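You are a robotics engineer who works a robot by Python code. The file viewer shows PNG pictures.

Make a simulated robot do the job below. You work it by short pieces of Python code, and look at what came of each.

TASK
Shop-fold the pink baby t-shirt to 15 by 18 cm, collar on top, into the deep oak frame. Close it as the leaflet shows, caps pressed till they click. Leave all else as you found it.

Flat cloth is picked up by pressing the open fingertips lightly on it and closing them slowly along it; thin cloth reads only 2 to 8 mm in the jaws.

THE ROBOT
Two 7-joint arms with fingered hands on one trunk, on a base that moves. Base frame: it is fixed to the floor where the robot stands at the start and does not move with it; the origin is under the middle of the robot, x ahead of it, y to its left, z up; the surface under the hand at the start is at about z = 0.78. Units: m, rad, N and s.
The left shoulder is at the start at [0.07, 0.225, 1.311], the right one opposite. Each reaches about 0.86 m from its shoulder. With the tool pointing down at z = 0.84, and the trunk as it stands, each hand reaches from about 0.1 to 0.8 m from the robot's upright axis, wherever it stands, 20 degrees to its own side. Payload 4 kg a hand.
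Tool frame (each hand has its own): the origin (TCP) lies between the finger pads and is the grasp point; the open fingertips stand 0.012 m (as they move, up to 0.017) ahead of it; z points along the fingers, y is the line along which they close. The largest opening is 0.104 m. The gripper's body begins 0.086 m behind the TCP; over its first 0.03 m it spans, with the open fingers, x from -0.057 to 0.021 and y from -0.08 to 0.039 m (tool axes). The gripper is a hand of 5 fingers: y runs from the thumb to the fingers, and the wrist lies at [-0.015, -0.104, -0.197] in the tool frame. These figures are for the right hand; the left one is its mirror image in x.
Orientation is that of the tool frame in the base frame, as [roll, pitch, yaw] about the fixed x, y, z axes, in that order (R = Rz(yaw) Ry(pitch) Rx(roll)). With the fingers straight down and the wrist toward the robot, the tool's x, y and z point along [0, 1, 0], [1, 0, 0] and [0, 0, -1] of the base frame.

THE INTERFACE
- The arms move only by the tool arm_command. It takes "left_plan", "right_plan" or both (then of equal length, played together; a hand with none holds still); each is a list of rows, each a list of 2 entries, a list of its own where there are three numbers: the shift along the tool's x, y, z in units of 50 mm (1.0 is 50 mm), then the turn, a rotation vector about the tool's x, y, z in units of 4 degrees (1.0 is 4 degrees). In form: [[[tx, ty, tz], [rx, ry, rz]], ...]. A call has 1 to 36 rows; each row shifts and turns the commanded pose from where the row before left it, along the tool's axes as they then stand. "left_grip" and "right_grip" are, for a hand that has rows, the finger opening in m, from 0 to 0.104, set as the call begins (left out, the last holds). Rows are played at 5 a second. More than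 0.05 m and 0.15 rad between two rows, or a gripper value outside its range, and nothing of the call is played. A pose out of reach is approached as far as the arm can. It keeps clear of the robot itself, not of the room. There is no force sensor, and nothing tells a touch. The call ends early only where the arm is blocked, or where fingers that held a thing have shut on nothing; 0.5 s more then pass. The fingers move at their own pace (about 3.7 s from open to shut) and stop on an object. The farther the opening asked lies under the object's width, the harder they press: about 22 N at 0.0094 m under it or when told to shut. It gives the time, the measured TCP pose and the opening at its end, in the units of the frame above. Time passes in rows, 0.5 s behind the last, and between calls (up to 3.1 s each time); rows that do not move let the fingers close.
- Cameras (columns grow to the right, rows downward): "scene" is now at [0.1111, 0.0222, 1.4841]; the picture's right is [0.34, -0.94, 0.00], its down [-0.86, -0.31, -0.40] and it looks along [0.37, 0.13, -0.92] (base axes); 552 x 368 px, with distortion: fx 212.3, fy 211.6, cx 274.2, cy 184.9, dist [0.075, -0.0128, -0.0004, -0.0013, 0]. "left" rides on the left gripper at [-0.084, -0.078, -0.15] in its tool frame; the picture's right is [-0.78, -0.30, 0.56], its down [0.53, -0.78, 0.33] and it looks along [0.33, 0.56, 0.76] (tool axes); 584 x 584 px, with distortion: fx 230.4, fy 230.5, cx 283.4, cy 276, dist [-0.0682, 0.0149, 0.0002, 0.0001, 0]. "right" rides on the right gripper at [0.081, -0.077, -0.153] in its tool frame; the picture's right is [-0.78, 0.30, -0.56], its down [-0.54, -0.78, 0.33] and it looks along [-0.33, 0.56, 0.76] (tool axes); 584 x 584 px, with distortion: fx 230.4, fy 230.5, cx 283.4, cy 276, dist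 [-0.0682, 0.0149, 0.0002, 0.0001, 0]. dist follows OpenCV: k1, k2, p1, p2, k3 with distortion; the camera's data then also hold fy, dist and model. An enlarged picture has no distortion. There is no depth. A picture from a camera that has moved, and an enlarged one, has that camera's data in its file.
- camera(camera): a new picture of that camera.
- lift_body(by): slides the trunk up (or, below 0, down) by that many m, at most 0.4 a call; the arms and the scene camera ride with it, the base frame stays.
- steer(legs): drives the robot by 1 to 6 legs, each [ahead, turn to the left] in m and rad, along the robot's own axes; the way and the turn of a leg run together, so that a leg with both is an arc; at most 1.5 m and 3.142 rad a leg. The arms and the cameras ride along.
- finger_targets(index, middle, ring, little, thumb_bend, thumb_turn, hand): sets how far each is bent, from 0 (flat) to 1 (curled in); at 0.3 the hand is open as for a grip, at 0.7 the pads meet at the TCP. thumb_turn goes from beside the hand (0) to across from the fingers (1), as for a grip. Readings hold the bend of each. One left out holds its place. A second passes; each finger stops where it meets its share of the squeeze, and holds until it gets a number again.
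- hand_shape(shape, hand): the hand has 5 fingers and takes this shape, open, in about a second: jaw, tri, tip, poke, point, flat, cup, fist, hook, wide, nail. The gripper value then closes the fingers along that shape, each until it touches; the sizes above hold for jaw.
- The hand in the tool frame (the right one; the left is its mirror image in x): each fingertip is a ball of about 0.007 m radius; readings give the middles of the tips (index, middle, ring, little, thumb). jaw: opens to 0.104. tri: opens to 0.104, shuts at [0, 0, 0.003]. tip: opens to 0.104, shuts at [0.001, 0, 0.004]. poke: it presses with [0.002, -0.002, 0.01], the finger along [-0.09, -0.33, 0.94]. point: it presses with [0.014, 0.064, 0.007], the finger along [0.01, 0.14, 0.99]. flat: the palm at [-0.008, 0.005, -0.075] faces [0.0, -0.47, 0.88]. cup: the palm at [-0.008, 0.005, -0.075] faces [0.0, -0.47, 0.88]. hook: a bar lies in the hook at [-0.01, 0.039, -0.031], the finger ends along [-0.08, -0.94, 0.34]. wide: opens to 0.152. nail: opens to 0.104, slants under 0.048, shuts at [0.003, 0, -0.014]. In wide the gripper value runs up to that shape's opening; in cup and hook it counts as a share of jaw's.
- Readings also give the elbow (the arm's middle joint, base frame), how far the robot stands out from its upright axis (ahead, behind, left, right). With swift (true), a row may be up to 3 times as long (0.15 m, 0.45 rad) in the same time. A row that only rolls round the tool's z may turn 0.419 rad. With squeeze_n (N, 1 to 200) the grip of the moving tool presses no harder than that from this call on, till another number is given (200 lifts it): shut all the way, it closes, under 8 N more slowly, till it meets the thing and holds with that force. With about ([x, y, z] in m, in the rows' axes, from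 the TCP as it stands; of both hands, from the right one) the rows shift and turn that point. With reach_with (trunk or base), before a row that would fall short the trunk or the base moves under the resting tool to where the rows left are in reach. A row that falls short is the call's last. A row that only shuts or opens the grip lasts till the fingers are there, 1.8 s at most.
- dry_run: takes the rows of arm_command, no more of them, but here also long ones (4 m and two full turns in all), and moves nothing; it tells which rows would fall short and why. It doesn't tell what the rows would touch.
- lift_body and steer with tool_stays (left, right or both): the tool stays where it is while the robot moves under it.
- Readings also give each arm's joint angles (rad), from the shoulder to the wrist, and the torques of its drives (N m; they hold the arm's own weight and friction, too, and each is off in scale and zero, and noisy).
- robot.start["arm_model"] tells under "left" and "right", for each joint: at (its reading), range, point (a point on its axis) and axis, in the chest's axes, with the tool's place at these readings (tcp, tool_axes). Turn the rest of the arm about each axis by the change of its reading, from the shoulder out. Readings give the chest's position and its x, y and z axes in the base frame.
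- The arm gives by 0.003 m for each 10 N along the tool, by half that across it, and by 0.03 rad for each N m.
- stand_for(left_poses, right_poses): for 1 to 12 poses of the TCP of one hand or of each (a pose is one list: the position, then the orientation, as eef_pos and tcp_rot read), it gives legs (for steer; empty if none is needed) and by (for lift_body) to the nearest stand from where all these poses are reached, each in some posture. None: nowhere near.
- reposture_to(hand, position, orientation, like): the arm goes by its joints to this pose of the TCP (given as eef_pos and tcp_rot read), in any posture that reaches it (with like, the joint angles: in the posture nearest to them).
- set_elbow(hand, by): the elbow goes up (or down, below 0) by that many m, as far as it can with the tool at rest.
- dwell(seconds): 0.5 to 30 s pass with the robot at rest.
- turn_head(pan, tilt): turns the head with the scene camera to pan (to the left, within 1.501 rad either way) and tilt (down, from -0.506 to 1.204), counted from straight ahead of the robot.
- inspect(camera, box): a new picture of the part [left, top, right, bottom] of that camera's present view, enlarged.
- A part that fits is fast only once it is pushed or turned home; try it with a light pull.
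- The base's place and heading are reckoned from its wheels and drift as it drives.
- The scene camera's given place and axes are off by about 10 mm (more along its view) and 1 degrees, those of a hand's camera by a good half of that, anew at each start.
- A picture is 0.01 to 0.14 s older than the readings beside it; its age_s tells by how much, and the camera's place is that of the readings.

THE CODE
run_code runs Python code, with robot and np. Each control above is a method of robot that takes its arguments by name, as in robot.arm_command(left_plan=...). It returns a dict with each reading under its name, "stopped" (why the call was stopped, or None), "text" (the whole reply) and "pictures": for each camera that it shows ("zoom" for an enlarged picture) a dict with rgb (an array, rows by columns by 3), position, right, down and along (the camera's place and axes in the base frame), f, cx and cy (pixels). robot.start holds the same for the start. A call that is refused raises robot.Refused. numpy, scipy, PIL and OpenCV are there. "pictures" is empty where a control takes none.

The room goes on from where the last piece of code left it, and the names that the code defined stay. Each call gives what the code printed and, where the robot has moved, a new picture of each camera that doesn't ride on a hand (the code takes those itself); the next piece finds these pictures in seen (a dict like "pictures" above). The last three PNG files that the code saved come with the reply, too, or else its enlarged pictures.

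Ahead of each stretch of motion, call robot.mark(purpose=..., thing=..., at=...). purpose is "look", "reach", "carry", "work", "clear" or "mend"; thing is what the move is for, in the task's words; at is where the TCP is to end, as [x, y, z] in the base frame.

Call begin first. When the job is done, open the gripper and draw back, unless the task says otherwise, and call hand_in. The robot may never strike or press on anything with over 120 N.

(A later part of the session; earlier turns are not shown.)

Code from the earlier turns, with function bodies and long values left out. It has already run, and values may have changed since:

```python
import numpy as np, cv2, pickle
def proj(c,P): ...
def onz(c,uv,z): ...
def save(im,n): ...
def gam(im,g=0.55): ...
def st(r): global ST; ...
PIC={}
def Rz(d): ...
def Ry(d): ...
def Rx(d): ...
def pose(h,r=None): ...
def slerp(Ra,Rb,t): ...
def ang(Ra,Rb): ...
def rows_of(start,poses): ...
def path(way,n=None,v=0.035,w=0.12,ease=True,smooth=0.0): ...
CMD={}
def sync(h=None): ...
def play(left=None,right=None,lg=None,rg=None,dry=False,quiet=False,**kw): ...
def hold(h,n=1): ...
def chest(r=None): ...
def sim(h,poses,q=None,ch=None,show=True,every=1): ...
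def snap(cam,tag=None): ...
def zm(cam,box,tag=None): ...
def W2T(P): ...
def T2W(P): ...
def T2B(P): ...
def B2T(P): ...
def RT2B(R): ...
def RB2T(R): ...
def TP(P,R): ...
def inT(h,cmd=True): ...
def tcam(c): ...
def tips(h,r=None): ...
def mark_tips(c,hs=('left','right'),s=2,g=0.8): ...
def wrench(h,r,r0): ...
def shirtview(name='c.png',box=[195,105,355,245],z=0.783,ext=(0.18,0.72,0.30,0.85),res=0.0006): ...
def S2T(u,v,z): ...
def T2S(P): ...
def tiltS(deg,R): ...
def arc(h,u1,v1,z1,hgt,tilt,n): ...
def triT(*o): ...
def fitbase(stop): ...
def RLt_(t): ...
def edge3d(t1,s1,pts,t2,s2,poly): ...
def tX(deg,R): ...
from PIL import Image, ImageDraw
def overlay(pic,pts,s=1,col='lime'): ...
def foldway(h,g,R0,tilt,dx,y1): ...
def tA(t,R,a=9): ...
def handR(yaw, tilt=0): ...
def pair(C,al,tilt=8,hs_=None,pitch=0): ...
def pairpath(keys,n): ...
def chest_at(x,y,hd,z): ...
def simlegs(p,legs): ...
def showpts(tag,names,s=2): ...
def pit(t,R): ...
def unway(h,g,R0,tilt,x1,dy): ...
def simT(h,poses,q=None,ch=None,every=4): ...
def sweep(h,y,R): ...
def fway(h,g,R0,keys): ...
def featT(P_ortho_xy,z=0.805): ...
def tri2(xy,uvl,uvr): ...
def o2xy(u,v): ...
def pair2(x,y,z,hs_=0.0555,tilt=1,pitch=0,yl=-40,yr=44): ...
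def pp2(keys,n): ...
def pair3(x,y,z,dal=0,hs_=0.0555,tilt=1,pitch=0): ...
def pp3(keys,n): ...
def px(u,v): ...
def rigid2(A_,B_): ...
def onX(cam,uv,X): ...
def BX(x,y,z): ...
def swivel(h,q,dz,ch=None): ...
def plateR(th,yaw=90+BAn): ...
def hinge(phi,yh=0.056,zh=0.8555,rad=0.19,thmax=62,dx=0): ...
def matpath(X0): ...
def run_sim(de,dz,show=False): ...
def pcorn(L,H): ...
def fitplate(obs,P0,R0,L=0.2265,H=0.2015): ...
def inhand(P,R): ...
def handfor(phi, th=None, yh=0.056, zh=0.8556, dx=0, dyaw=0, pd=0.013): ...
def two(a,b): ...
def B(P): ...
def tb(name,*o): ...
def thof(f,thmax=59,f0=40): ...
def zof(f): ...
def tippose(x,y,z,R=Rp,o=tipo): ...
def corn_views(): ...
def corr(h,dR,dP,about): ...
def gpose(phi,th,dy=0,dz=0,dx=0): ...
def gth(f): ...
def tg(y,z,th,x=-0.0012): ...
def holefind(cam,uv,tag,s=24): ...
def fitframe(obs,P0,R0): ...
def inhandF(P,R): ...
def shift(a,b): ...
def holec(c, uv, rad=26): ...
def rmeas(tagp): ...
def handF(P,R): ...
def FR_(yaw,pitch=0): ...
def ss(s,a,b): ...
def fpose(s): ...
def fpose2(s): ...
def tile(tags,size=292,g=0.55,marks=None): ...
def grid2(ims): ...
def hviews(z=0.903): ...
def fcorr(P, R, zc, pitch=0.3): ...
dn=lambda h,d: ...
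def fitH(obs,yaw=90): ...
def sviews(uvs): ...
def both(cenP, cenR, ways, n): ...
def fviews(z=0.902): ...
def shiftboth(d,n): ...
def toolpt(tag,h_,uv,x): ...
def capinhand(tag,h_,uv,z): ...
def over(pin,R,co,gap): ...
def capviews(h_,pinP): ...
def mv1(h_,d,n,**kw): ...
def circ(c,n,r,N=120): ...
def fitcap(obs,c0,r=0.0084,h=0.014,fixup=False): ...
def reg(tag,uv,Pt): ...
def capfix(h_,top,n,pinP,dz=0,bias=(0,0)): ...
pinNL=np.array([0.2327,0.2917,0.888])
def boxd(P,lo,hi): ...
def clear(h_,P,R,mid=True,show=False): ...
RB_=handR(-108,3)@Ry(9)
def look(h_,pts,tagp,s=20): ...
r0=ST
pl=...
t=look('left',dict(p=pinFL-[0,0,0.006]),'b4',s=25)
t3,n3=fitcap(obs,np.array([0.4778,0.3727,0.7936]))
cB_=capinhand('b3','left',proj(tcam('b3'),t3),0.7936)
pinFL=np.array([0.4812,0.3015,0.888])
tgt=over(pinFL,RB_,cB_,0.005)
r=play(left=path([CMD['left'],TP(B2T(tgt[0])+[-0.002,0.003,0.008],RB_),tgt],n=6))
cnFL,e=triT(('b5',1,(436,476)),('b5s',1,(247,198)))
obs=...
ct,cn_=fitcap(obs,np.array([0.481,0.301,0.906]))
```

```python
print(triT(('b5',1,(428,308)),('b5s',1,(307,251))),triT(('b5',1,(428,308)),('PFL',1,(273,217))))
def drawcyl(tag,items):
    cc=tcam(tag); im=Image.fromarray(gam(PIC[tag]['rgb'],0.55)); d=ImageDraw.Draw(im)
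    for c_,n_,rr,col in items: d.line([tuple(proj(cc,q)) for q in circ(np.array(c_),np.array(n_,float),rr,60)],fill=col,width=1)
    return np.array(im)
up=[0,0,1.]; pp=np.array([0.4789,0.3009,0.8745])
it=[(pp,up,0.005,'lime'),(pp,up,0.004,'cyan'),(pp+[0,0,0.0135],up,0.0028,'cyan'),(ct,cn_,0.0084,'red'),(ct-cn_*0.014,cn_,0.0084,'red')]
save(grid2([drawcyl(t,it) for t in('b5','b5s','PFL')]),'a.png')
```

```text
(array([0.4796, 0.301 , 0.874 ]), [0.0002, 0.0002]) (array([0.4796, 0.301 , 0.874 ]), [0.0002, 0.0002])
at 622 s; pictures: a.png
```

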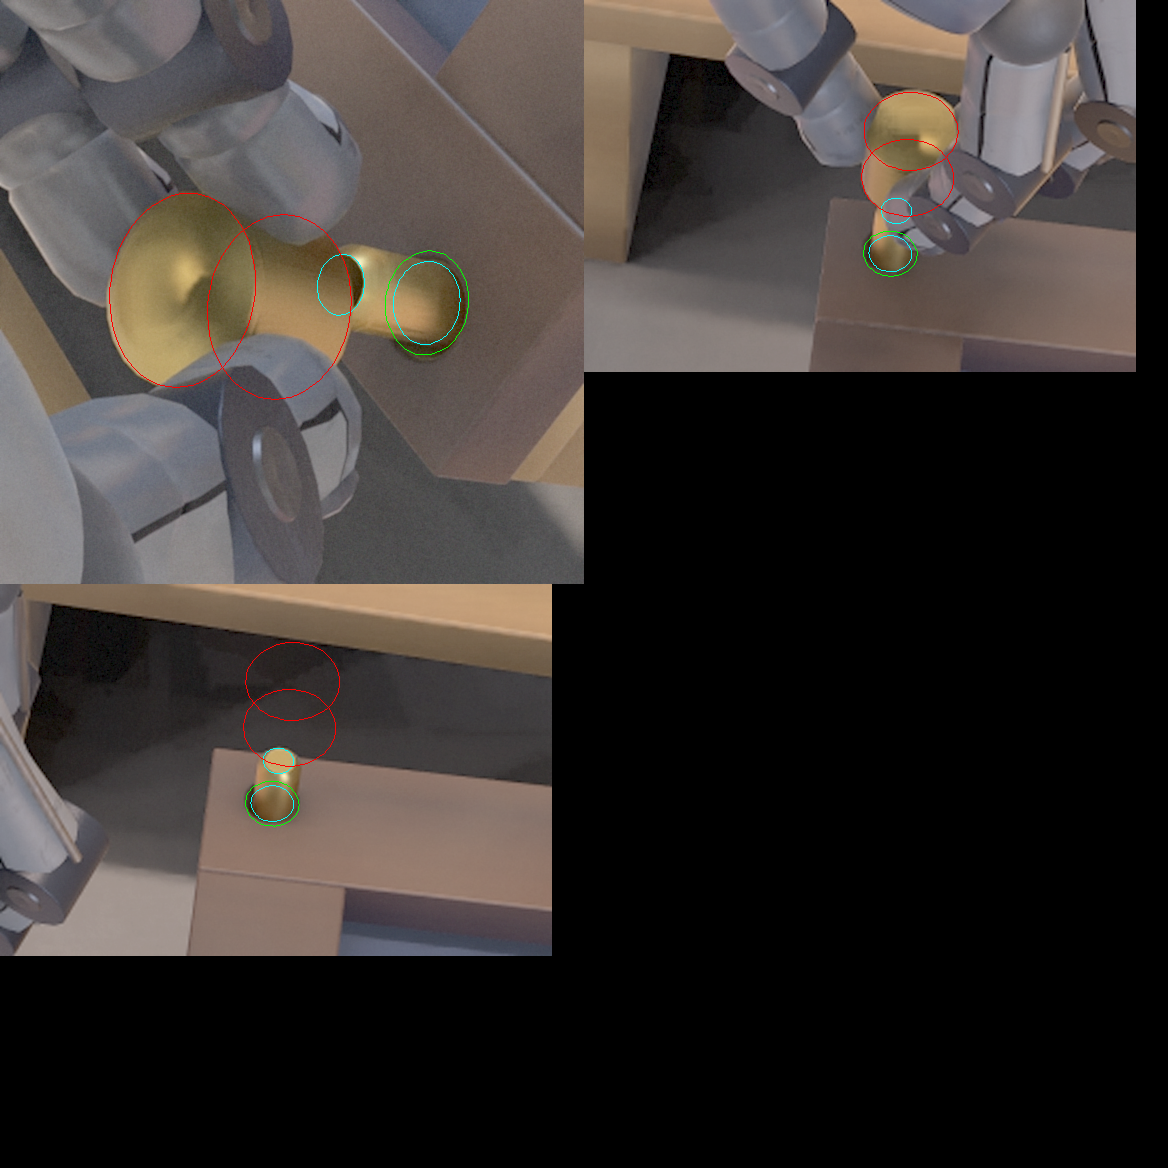

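```python
pinFL=np.array([0.479,0.3007,0.888])
p0,R0=inT('left',False); cbot=R0.T@(ct-cn_*0.014-p0); cax=R0.T@cn_
def capnow(h_='left'):
    p,Rt=inT(h_,False); b=p+Rt@cbot; n=Rt@cax; return b,n
h=capfix('left',ct,cn_,pinFL,dz=-0.0025)
r=play(left=path([CMD['left'],h],n=4)); b,n=capnow(); print('cap bottom - pin',(b-pinFL).round(4),np.degrees(n[:2]).round(1))
zm('left',[266,296,330,360],'b6'); zm('scene',[281,130,305,146],'b6s')
it=[(pinFL-[0,0,0.0135],up,0.004,'cyan'),(b+n*0.014,n,0.0084,'red'),(b,n,0.0084,'red')]
save(grid2([drawcyl(t,it) for t in('b6','b6s')]),'a.png')
```

```text
shift [-0.0043  0.0008 -0.0025]
left at [0.4646 0.3484 0.9038] err [ 0.6431  0.1098 -0.4464] rot [-0.07 -0.16 -0.03] grip 0.008
cap bottom - pin [-0.0001  0.      0.0019] [-0.3  0.3]
at 623 s; pictures: scene, a.png
```

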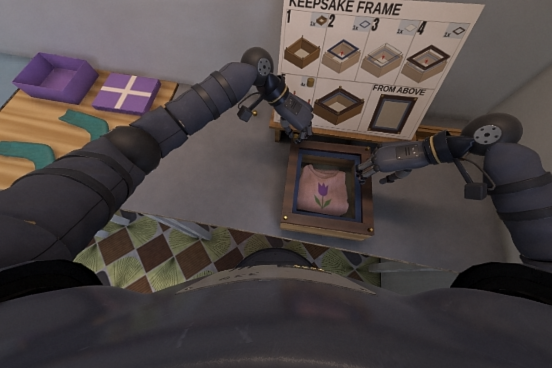

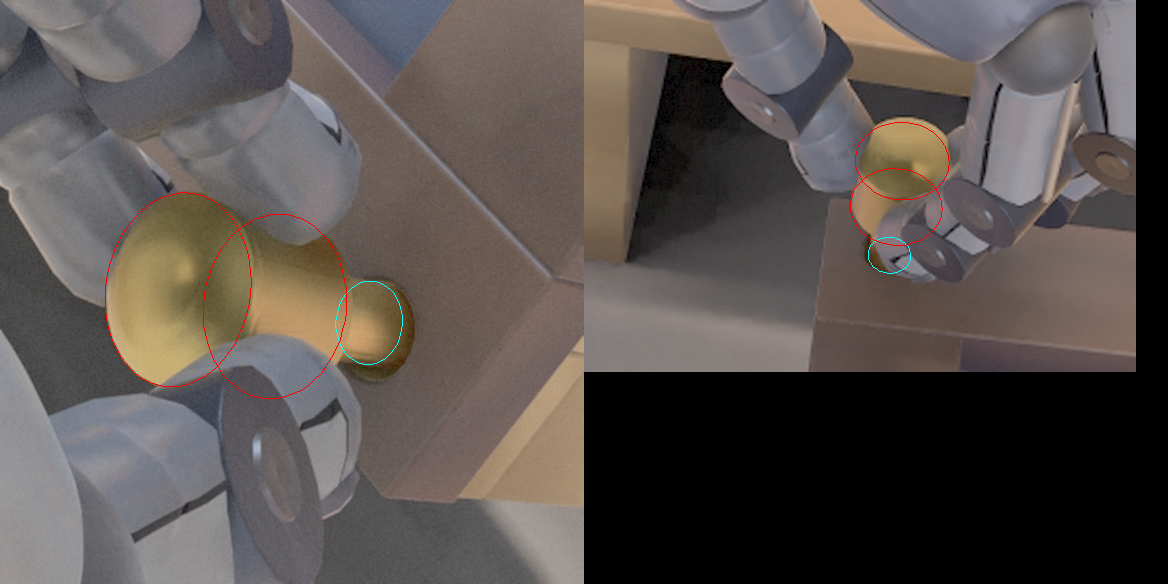

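```python
robot.mark(purpose='work',thing='brass cap 2, press on its pin',at=list(T2W(pinFL)))
r0=ST
r=mv1('left',[0,0,-0.006],4); b,n=capnow(); F=wrench('left',r,r0); print((b-pinFL).round(4),F)
if F[2]<3:
    r=mv1('left',[0,0,-0.008],4); b,n=capnow(); print((b-pinFL).round(4),wrench('left',r,r0))
zm('left',[266,296,330,360],'b7'); zm('scene',[281,133,305,149],'b7s'); save(grid2(tile(['b7','b7s'])),'a.png')
```

```text
left at [0.4645 0.3479 0.8985] err [ 0.5431 -0.3902  0.2536] rot [-0.07 -0.16 -0.03] grip 0.0082
[-0.0003 -0.0004 -0.0034] [ 0.0469 -0.0474  0.5508]
left at [0.4645 0.3478 0.8906] err [ 0.5431 -0.4902  0.3536] rot [-0.07 -0.16 -0.03] grip 0.0084
[-0.0003 -0.0005 -0.0113] [0.0441 0.9974 1.6433]
at 626 s; pictures: scene, a.png
```

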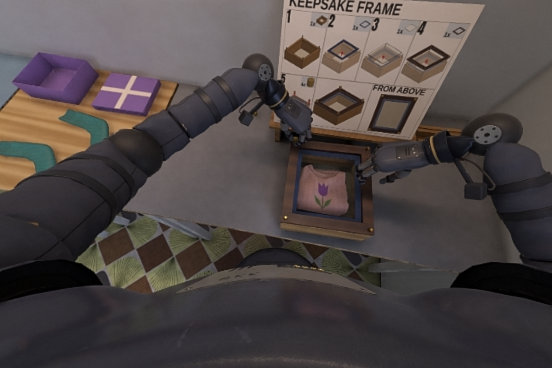

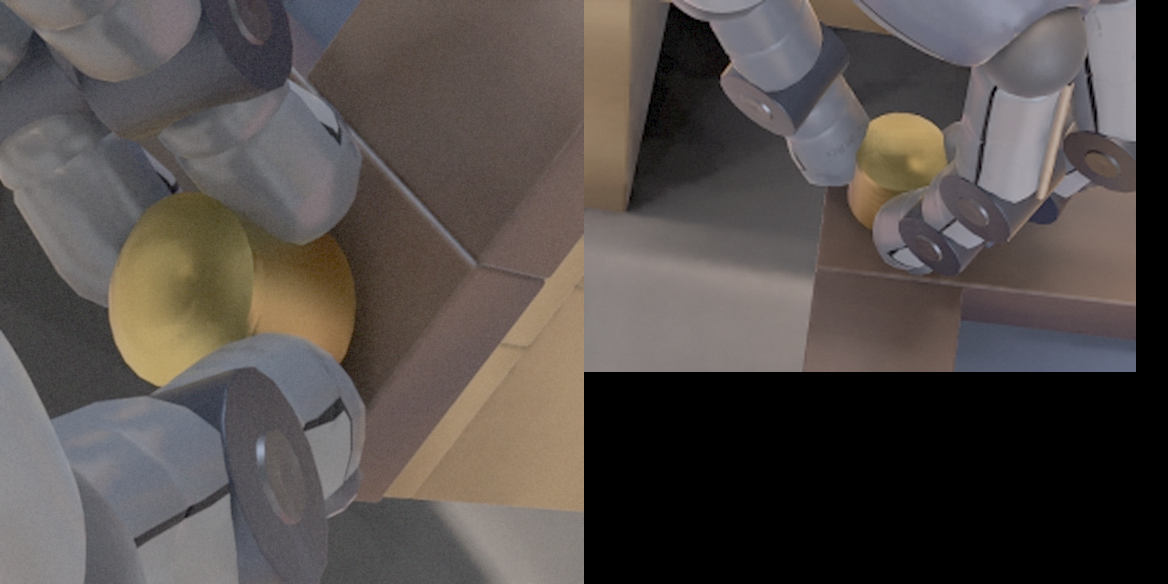

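```python
P_,R_=inT('left'); Rp_=handR(-108,1.5)
r=play(left=[TP(P_,R_),TP(P_+[0,0,0.002],R_)]+path([TP(P_+[0,0,0.002],R_),TP(P_+[0,0,0.014],R_),TP(np.array([pinFL[0]+0.0003,pinFL[1]+0.002,0.909]),Rp_)],n=4),lg=0.02)
zm('left',[266,296,330,360],'b8'); zm('scene',[281,133,305,149],'b8s')
r=play(left=hold('left',4),lg=0.003); print(r['left_gripper_width'],np.array(r['left_fingertips'])[[0,1,4]],(B2T(tips('left'))[[0,1,4]]-pinFL).round(4))
zm('left',[266,296,330,360],'b9'); zm('scene',[281,133,305,149],'b9s'); save(grid2(tile(['b8','b9','b8s','b9s'])),'a.png')
```

```text
left at [0.4672 0.3475 0.9089] err [ 0.3065 -0.8721 -0.1   ] rot [-0.22 -0.07  0.15] grip 0.0206
left at [0.4672 0.3479 0.9088] err [ 0.3065 -0.4721 -0.2   ] rot [-0.12 -0.15  0.27] grip 0.0022
0.0022 [[-0.0077  0.006   0.0039]
 [ 0.0089  0.0067  0.0029]
 [ 0.0003 -0.0085  0.003 ]] [[-0.0086 -0.002   0.017 ]
 [ 0.007  -0.0077  0.0181]
 [ 0.0034  0.0094  0.0176]]
at 630 s; pictures: scene, a.png
```

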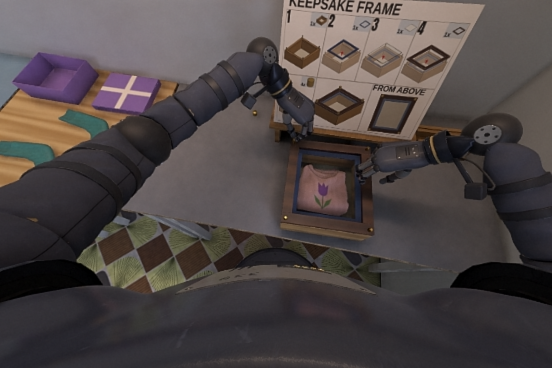

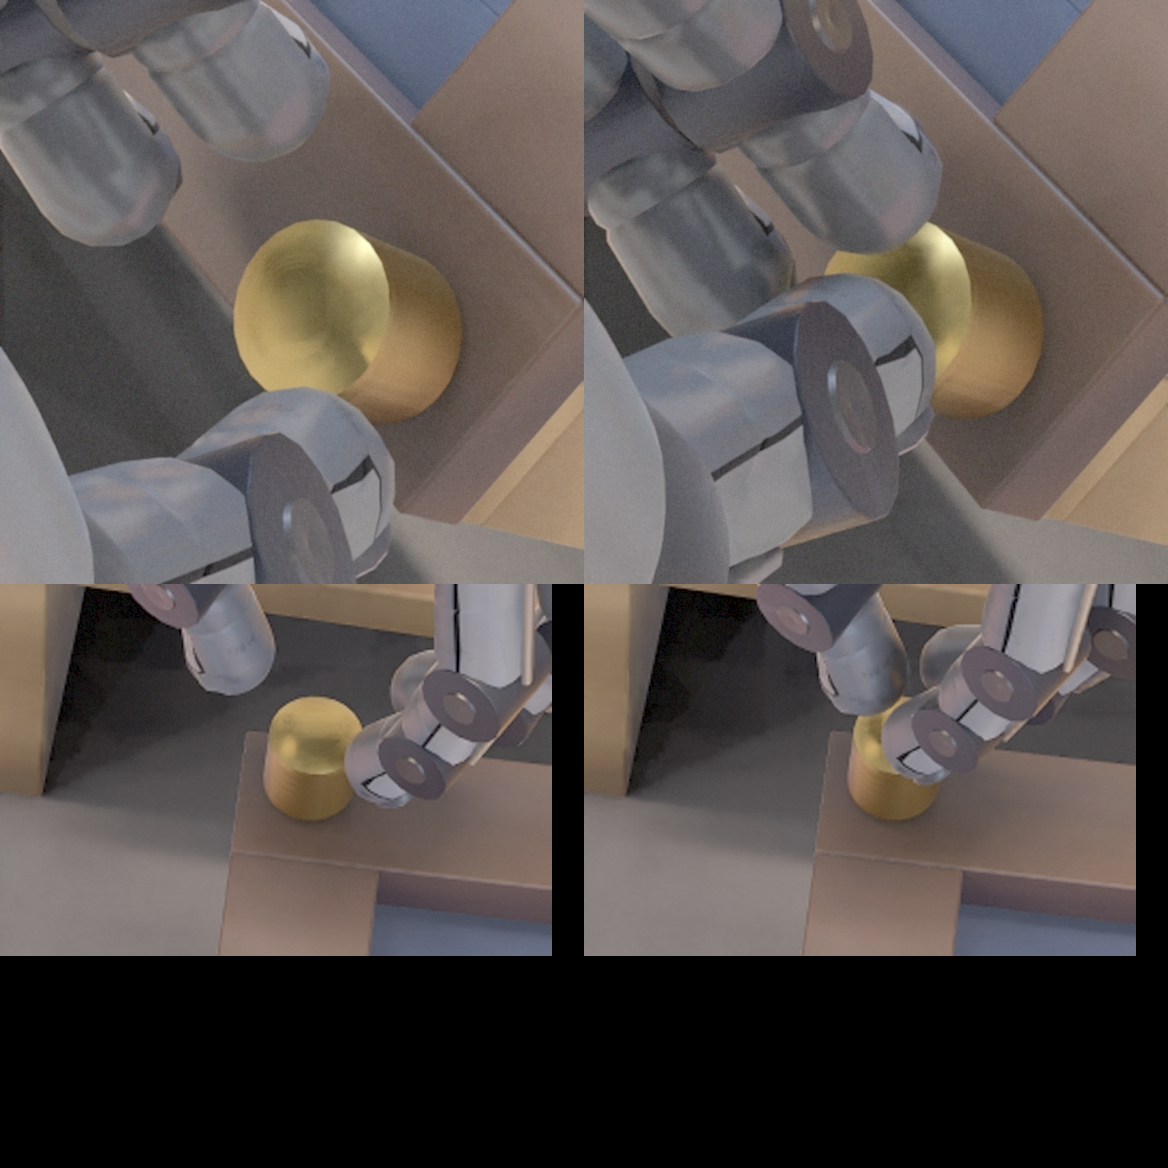

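```python
reg('b8',(400,511),cnFL); reg('b8s',(246,147),cnFL)
obs=[('b8','t',[(320,220),(362,238),(385,275),(389,310),(378,350),(265,392),(240,355),(234,315),(247,265),(280,231)]),('b8','b',[(432,265),(455,295),(462,335),(450,385),(420,412),(385,422)]),
     ('b8s','t',[(315,112),(280,124),(268,152),(282,180),(313,190),(345,178),(362,150),(348,123)]),('b8s','b',[(264,195),(278,223),(310,235),(340,226)])]
ct,cn_=fitcap(obs,np.array([0.479,0.301,0.89]))
r0=ST; tags=[]
for i,z in enumerate((0.899,0.894,0.889,0.884)):
    P_,R_=inT('left'); r=play(left=path([CMD['left'],TP(np.array([P_[0],P_[1],z]),R_)],n=3 if i==0 else 2),quiet=True); p,Rt=inT('left',False)
    print(z,p,wrench('left',r,r0),r['left_gripper_width'],(B2T(tips('left'))[[0,1,4]]-pinFL).round(4).tolist())
    zm('left',[280,306,320,346],'q%d'%i); tags.append('q%d'%i)
save(grid2(tile(tags)),'a.png'); zm('scene',[281,133,305,149],'b10s'); save(grid2(tile(['b9s','b10s'])),'b.png')
```

```text
reg b8 [0.5 0.  0.2]
reg b8s [-0.3  0.1 -0.2]
top [0.4789 0.3007 0.8908] bottom [0.4787 0.3009 0.8768] tilt [ 0.9 -0.6] rms 2.04
0.899 [0.4806 0.3009 0.9033] [ 0.4521 -1.6742  6.8363] 0.002 [[-0.0092, -0.0062, 0.0117], [0.0082, -0.0099, 0.0125], [0.0042, 0.0087, 0.0118]]
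0.894 [0.4804 0.302  0.9001] [ 0.9247  0.7944 11.2334] 0.0068 [[-0.0098, -0.0046, 0.009], [0.0055, -0.0107, 0.0075], [0.0045, 0.0099, 0.01]]
0.889 [0.4803 0.3015 0.8997] [ 0.7607  1.1319 18.4238] 0.0078 [[-0.0105, -0.0053, 0.0088], [0.0076, -0.0096, 0.0086], [0.0045, 0.0094, 0.0096]]
0.884 [0.4804 0.3013 0.8994] [-0.9695  3.455  26.27  ] 0.0082 [[-0.0104, -0.0055, 0.0085], [0.008, -0.0083, 0.0086], [0.0041, 0.0092, 0.0096]]
at 633 s; pictures: scene, a.png, b.png
```

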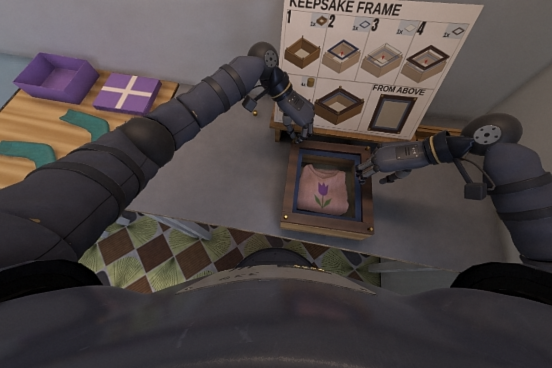

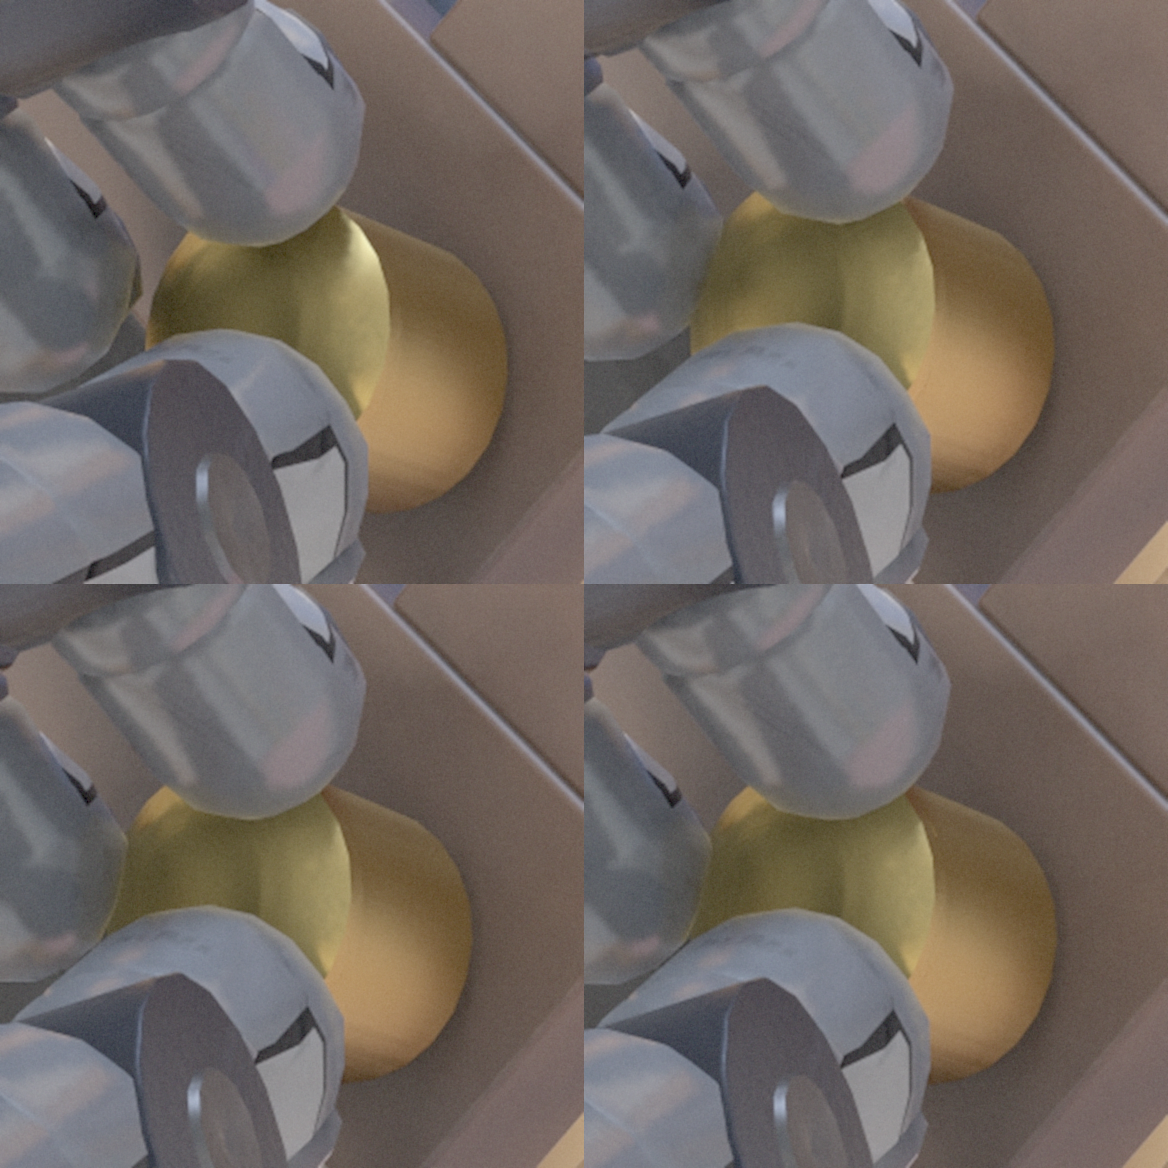

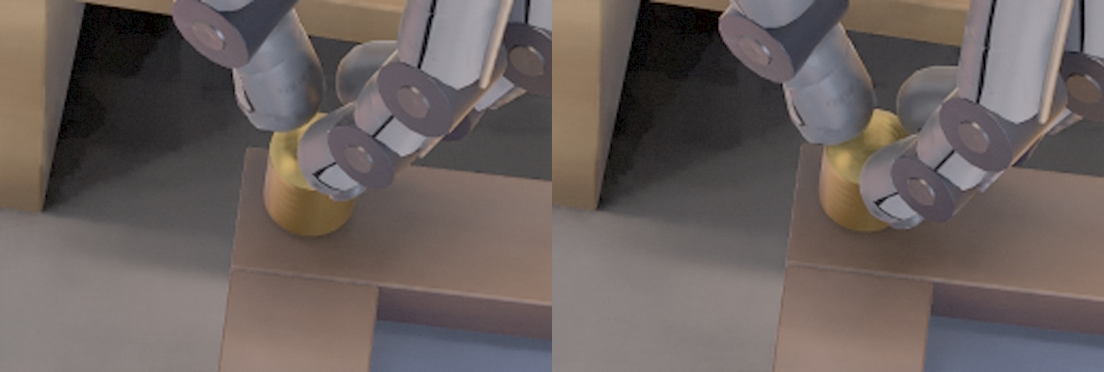

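```python
tags=[]
for i,z in enumerate((0.879,0.875)):
    P_,R_=inT('left'); r=play(left=path([CMD['left'],TP(np.array([P_[0],P_[1],z]),R_)],n=2),quiet=True); p,Rt=inT('left',False)
    print(z,p,wrench('left',r,r0),r['left_gripper_width'],(B2T(tips('left'))[[0,1,4]]-pinFL).round(4).tolist(),r['stopped'])
    zm('left',[280,306,320,346],'q%d'%(i+4)); tags.append('q%d'%(i+4))
save(grid2(tile(tags)),'a.png'); zm('scene',[281,133,305,149],'b11s'); save(grid2(tile(['b9s','b11s'])),'b.png')
```

```text
0.879 [0.4804 0.3011 0.8989] [-1.9143  5.7072 35.012 ] 0.0088 [[-0.0104, -0.0057, 0.008], [0.008, -0.0085, 0.0081], [0.0054, 0.0088, 0.0095]] None
0.875 [0.4805 0.3012 0.8986] [-3.1373  5.1075 41.1092] 0.0092 [[-0.0103, -0.0056, 0.0077], [0.0081, -0.0084, 0.0079], [0.0055, 0.0088, 0.0092]] None
at 634 s; pictures: scene, a.png, b.png
```

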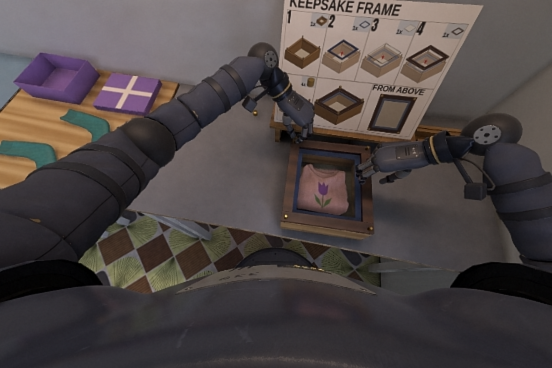

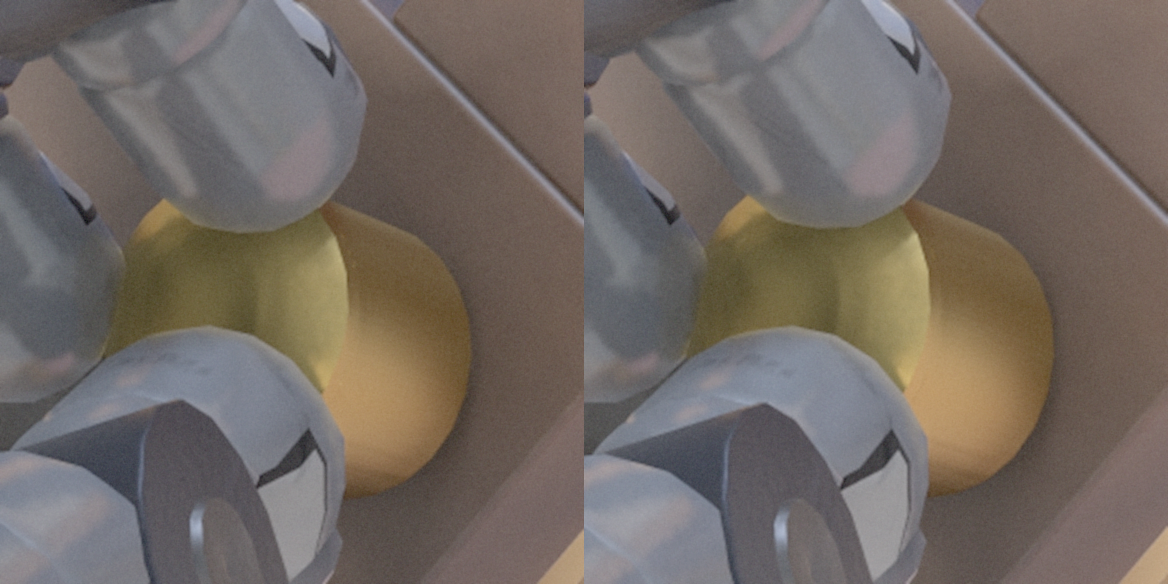

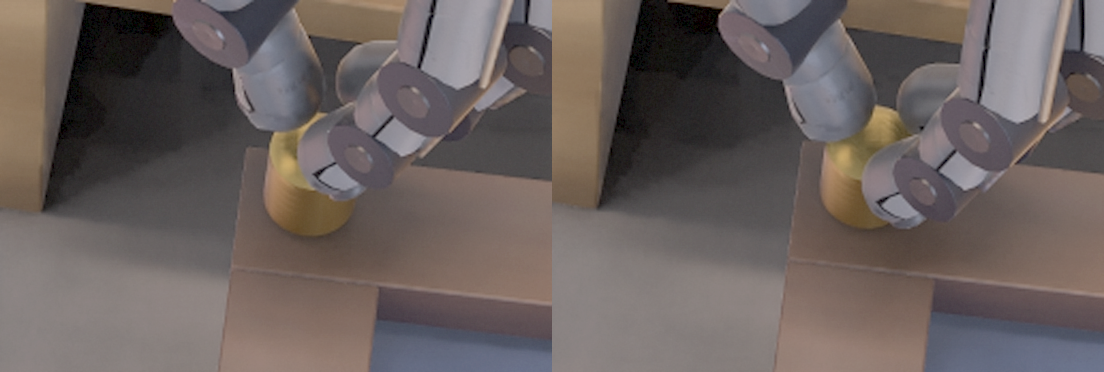

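```python
P_,R_=inT('left'); xy=np.array([pinFL[0],pinFL[1]+0.0008])
r=play(left=path([CMD['left'],TP(np.array([P_[0],P_[1],0.905]),R_)],n=4),quiet=True)
r=play(left=hold('left',2)+path([CMD['left'],TP(np.r_[xy,0.8915],R_)],n=4),lg=0.02,quiet=True)
r=play(left=hold('left',3),lg=0.0,squeeze_n=8); r0=r; print(r['left_gripper_width'],inT('left',False)[0])
zm('left',[266,296,330,360],'u0')
r=mv1('left',[0,0,0.003],3); print(inT('left',False)[0],wrench('left',r,r0),r['left_gripper_width'])
zm('left',[266,296,330,360],'u1'); save(grid2(tile(['u0','u1'])),'a.png')
```

```text
left at [0.4669 0.3477 0.8907] err [ 0.2018  0.5494 -0.8   ] rot [-0.02  0.01 -0.13] grip 0.0064
0.0064 [0.4792 0.302  0.8907]
left at [0.4671 0.3481 0.8914] err [ 0.4018  0.9494 -3.1   ] rot [ 0.    0.12 -0.25] grip 0.0068
[0.4795 0.3024 0.8914] [-1.4552 -1.5119 -5.3037] 0.0068
at 641 s; pictures: scene, a.png
```

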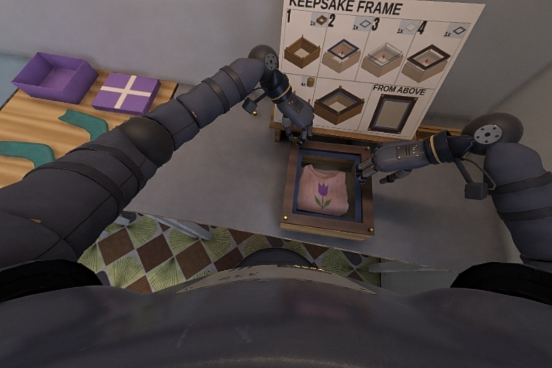

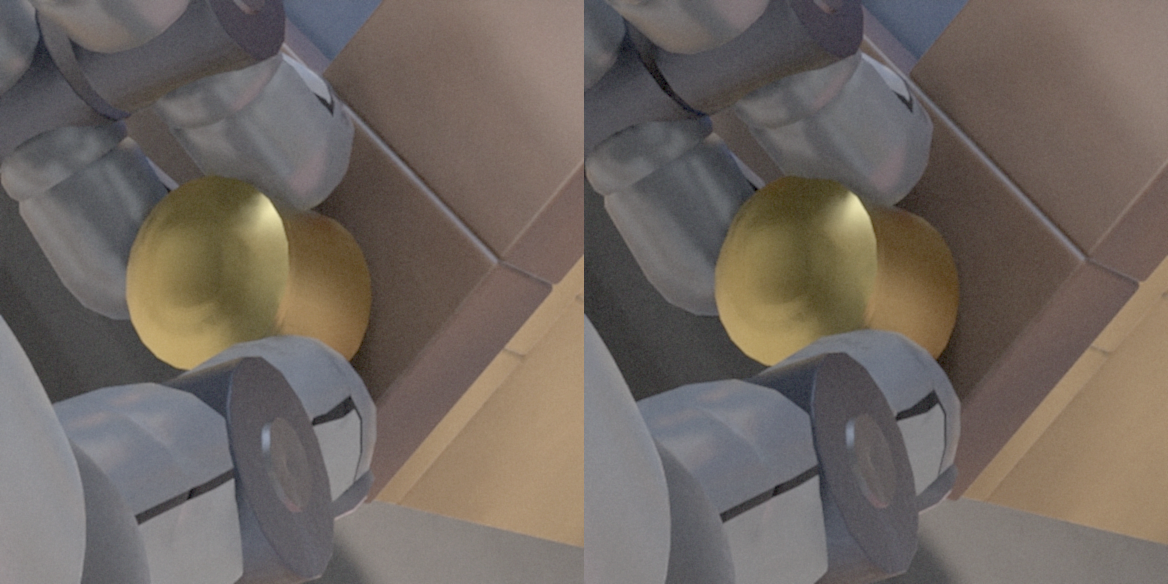

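```python
RC_=handR(-33,2)@Ry(-2); CC=np.array([0.6435,0.4738,0.7935])
robot.mark(purpose='reach',thing='brass cap 3',at=list(T2W(CC)))
P_,R_=inT('left')
pl=[TP(P_+[0,0,-0.002],R_),TP(P_,R_)]+path([TP(P_,R_),TP(P_+[0,0.003,0.025],R_),TP(np.array([0.48,0.42,0.93]),handR(-80,2)),TP(np.array([0.56,0.49,0.90]),handR(-45,2)),TP(CC+[-0.02,0.008,0.06],RC_)],n=17,smooth=0.25)
simT('left',pl); print([round(clear('left',B2T(p),RB2T(R)),3) for p,R in pl])
simT('left',pl[-1:]+[TP(CC,RC_)],q=sim('left',pl,show=False)[-1])
play(left=pl,dry=True)
```

```text
l 0 e0.000 [ 0.96  0.11 -1.08  1.06  1.5  -1.39 -1.32] elb [0.267 0.571 1.097] wr [0.527 0.401 1.087]
l 4 e0.000 [ 0.95  0.24 -1.04  1.24  1.49 -1.37 -1.15] elb [0.254 0.613 1.097] wr [0.513 0.443 1.113]
l 8 e0.000 [ 0.88  0.41 -0.97  1.35  1.41 -1.21 -0.89] elb [0.221 0.663 1.091] wr [0.495 0.517 1.109]
l 12 e0.000 [ 0.85  0.47 -0.92  1.32  1.29 -1.07 -0.64] elb [0.206 0.68  1.089] wr [0.493 0.561 1.096]
l 16 e0.000 [ 0.88  0.35 -0.91  1.05  1.13 -0.9  -0.42] elb [0.228 0.648 1.087] wr [0.527 0.567 1.061]
l 18 e0.000 [ 0.91  0.28 -0.91  0.9   1.12 -0.85 -0.43] elb [0.242 0.627 1.09 ] wr [0.542 0.561 1.046]
[np.float64(0.006), np.float64(0.008), np.float64(0.019), np.float64(0.029), np.float64(0.032), np.float64(0.041), np.float64(0.043), np.float64(0.033), np.float64(0.026), np.float64(0.018), np.float64(0.016), np.float64(0.026), np.float64(0.033), np.float64(0.043), np.float64(0.052), np.float64(0.06), np.float64(0.056), np.float64(0.053), np.float64(0.052)]
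l 0 e0.000 [ 0.91  0.28 -0.91  0.9   1.12 -0.85 -0.43] elb [0.242 0.627 1.09 ] wr [0.542 0.561 1.046]
l 1 e0.000 [ 0.97  0.05 -0.84  0.37  1.28 -0.7  -0.83] elb [0.275 0.557 1.104] wr [0.562 0.553 0.986]
every row is in reach
left fingertips at the last pose, as now bent (base frame): [[0.601, 0.526, 0.85], [0.608, 0.542, 0.85], [0.603, 0.566, 0.919], [0.607, 0.578, 0.923], [0.584, 0.545, 0.85]]
at 641 s; pictures: scene
```

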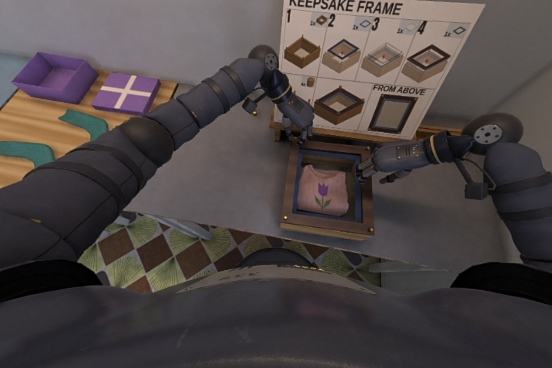

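```python
RC_=handR(-29,2)
pl=[TP(P_+[0,0,-0.002],R_),TP(P_,R_)]+path([TP(P_,R_),TP(P_+[0,0.003,0.025],R_),TP(np.array([0.465,0.43,0.93]),handR(-80,2)),TP(np.array([0.55,0.50,0.90]),handR(-45,2)),TP(CC+[-0.02,0.008,0.06],RC_)],n=17,smooth=0.25)
print(min(clear('left',B2T(p),RB2T(R)) for p,R in pl[3:]),clear('left',CC,RC_))
r=play(left=pl,lg=0.028,squeeze_n=10)
t=look('left',dict(c=CC),'c1',s=22)
sc=tcam(snap('scene')); u,v=proj(sc,CC); zm('scene',[int(u-12),int(v-8),int(u+12),int(v+8)],'c1s')
u,v=proj(sc,pinFL); zm('scene',[int(u-12),int(v-8),int(u+12),int(v+8)],'FLdone')
save(grid2(tile(t+['c1','c1s','FLdone'])),'a.png')
```

```text
0.0225599154488008 0.038479100677302105
left at [0.5956 0.5395 0.8529] err [ 0.5122  0.244  -0.6   ] rot [-0.03  0.22  0.05] grip 0.0264
at 645 s; pictures: scene, a.png
```

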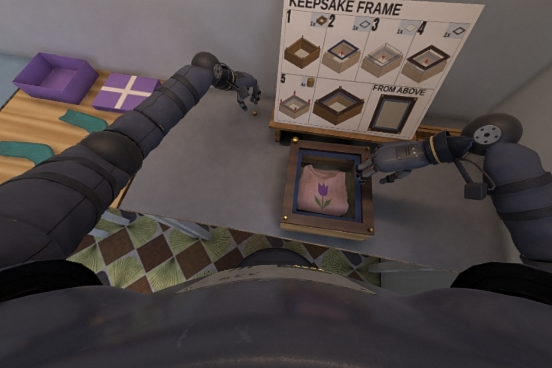

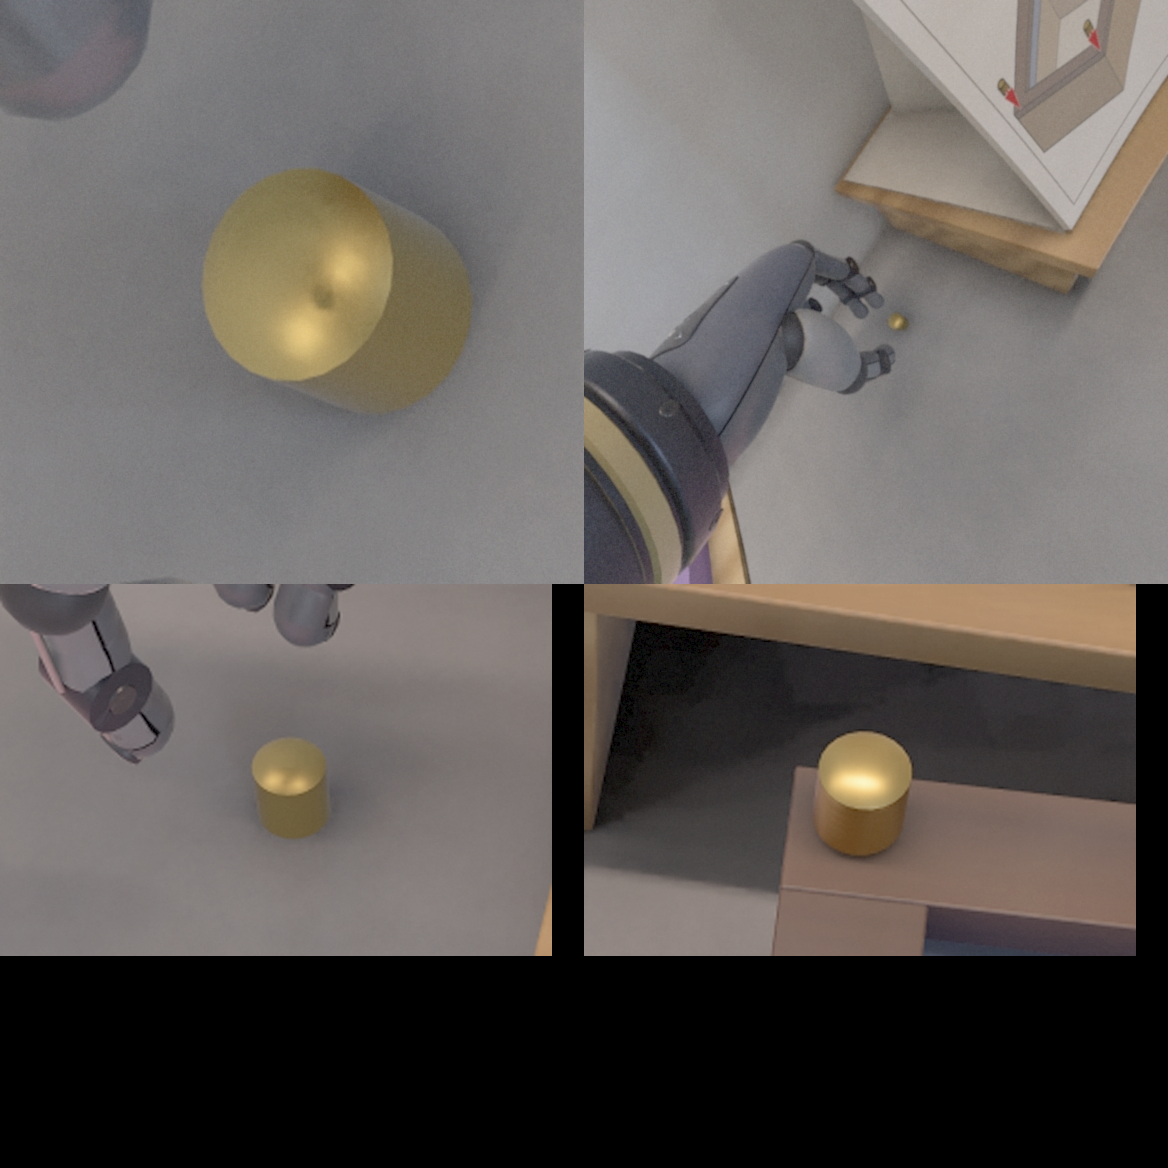

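```python
print(triT(('c1c',1,(298,274)),('cC',1,(231,353))),triT(('c1c',1,(298,274)),('c1s',1,(289,183))))
Q=onz(tcam('c1c'),(298,274),0.7936); print(Q)
G=np.array([Q[0],Q[1],0.7938])-RC_@np.array([0.0005,0.0007,0])-[0.0003,0.0002,0]
r=play(left=path([CMD['left'],TP(G+[-0.003,0.001,0.025],RC_),TP(G,RC_)],n=8),lg=0.026); r0=r
zm('left',[266,296,330,360],'c2'); print(onz(tcam('c2'),proj(tcam('c2'),Q),0.7936),inT('left',False)[0])
save(drawcyl('c2',[(Q,up,0.0084,'red')]),'a.png')
```

```text
(array([0.6445, 0.4733, 0.7936]), [0.0007, 0.0007]) (array([0.6449, 0.4728, 0.7933]), [0.0001, 0.0001])
[0.6448 0.4727 0.7936]
left at [0.6158 0.5313 0.7936] err [-0.1304 -0.3192 -0.1756] rot [-0.07  0.12 -0.06] grip 0.025
[0.6448 0.4727 0.7936] [0.6434 0.4721 0.7936]
at 647 s; pictures: scene, a.png
```

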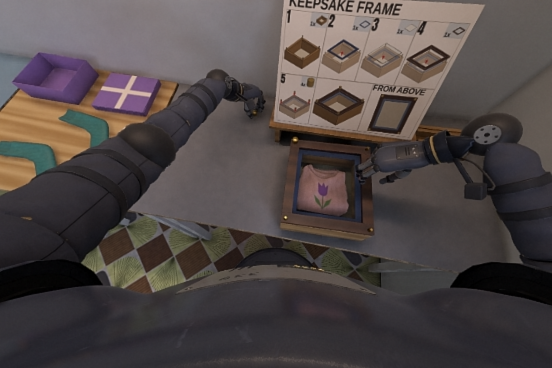

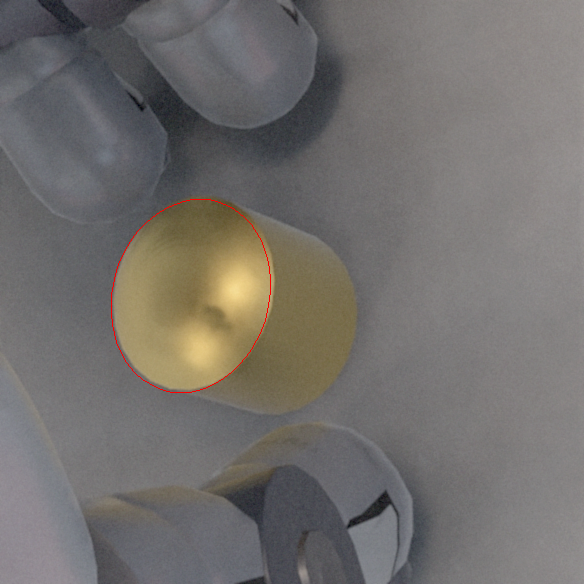

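```python
r=play(left=hold('left',3),lg=0.0,squeeze_n=10); print(r['left_gripper_width'],np.array(r['left_fingertips'])[[0,1,4]])
zm('left',[266,296,330,360],'c3')
robot.mark(purpose='carry',thing='brass cap 3',at=list(T2W(pinNL)))
RN_=handR(-88,2)
tgt=over(pinNL,RN_,np.array([0.0005,0.0007,0]),0.0055)
pl=path([CMD['left'],TP(CC+[-0.015,0.008,0.05],RC_),TP(np.array([0.53,0.49,0.89]),handR(-42,2)),TP(np.array([0.36,0.39,0.925]),handR(-75,2)),TP(B2T(tgt[0])+[0.012,0.012,0.016],RN_),tgt],n=24,smooth=0.25)
print(min(clear('left',B2T(p),RB2T(R)) for p,R in pl)); simT('left',pl,every=6)
r=play(left=pl); print(r['left_gripper_width'])
zm('left',[266,296,330,360],'c5'); zm('scene',[277,207,295,219],'c5s'); save(grid2(tile(['c3','c5','c5s'])),'a.png')
```

```text
left at [0.6159 0.5319 0.7932] err [-0.0304  0.2808 -0.5756] rot [-0.07  0.12 -0.06] grip 0.008
0.008 [[-0.0091  0.0102  0.004 ]
 [ 0.0087  0.0117  0.0041]
 [ 0.0005 -0.0111  0.003 ]]
0.021210896474984538
l 0 e0.000 [ 0.91  0.13 -0.87  0.62  1.07 -0.7  -0.51] elb [0.256 0.58  1.086] wr [0.551 0.541 0.996]
l 6 e0.000 [ 0.75  0.49 -0.91  1.38  1.06 -0.95 -0.35] elb [0.184 0.681 1.069] wr [0.468 0.555 1.065]
l 12 e0.000 [ 0.66  0.62 -0.96  1.81  1.12 -1.06 -0.38] elb [0.143 0.714 1.067] wr [0.382 0.517 1.094]
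l 18 e0.000 [ 0.61  0.63 -1.07  2.13  1.12 -1.16 -0.4 ] elb [0.132 0.713 1.059] wr [0.299 0.458 1.116]
l 23 e0.000 [ 0.54  0.54 -1.2   2.22  0.94 -1.2  -0.33] elb [0.127 0.683 1.032] wr [0.243 0.404 1.101]
left at [0.2213 0.3165 0.9069] err [-0.2837 -0.2508 -0.5756] rot [ 0.09 -0.1   0.27] grip 0.008
0.008
at 654 s; pictures: scene, a.png
```

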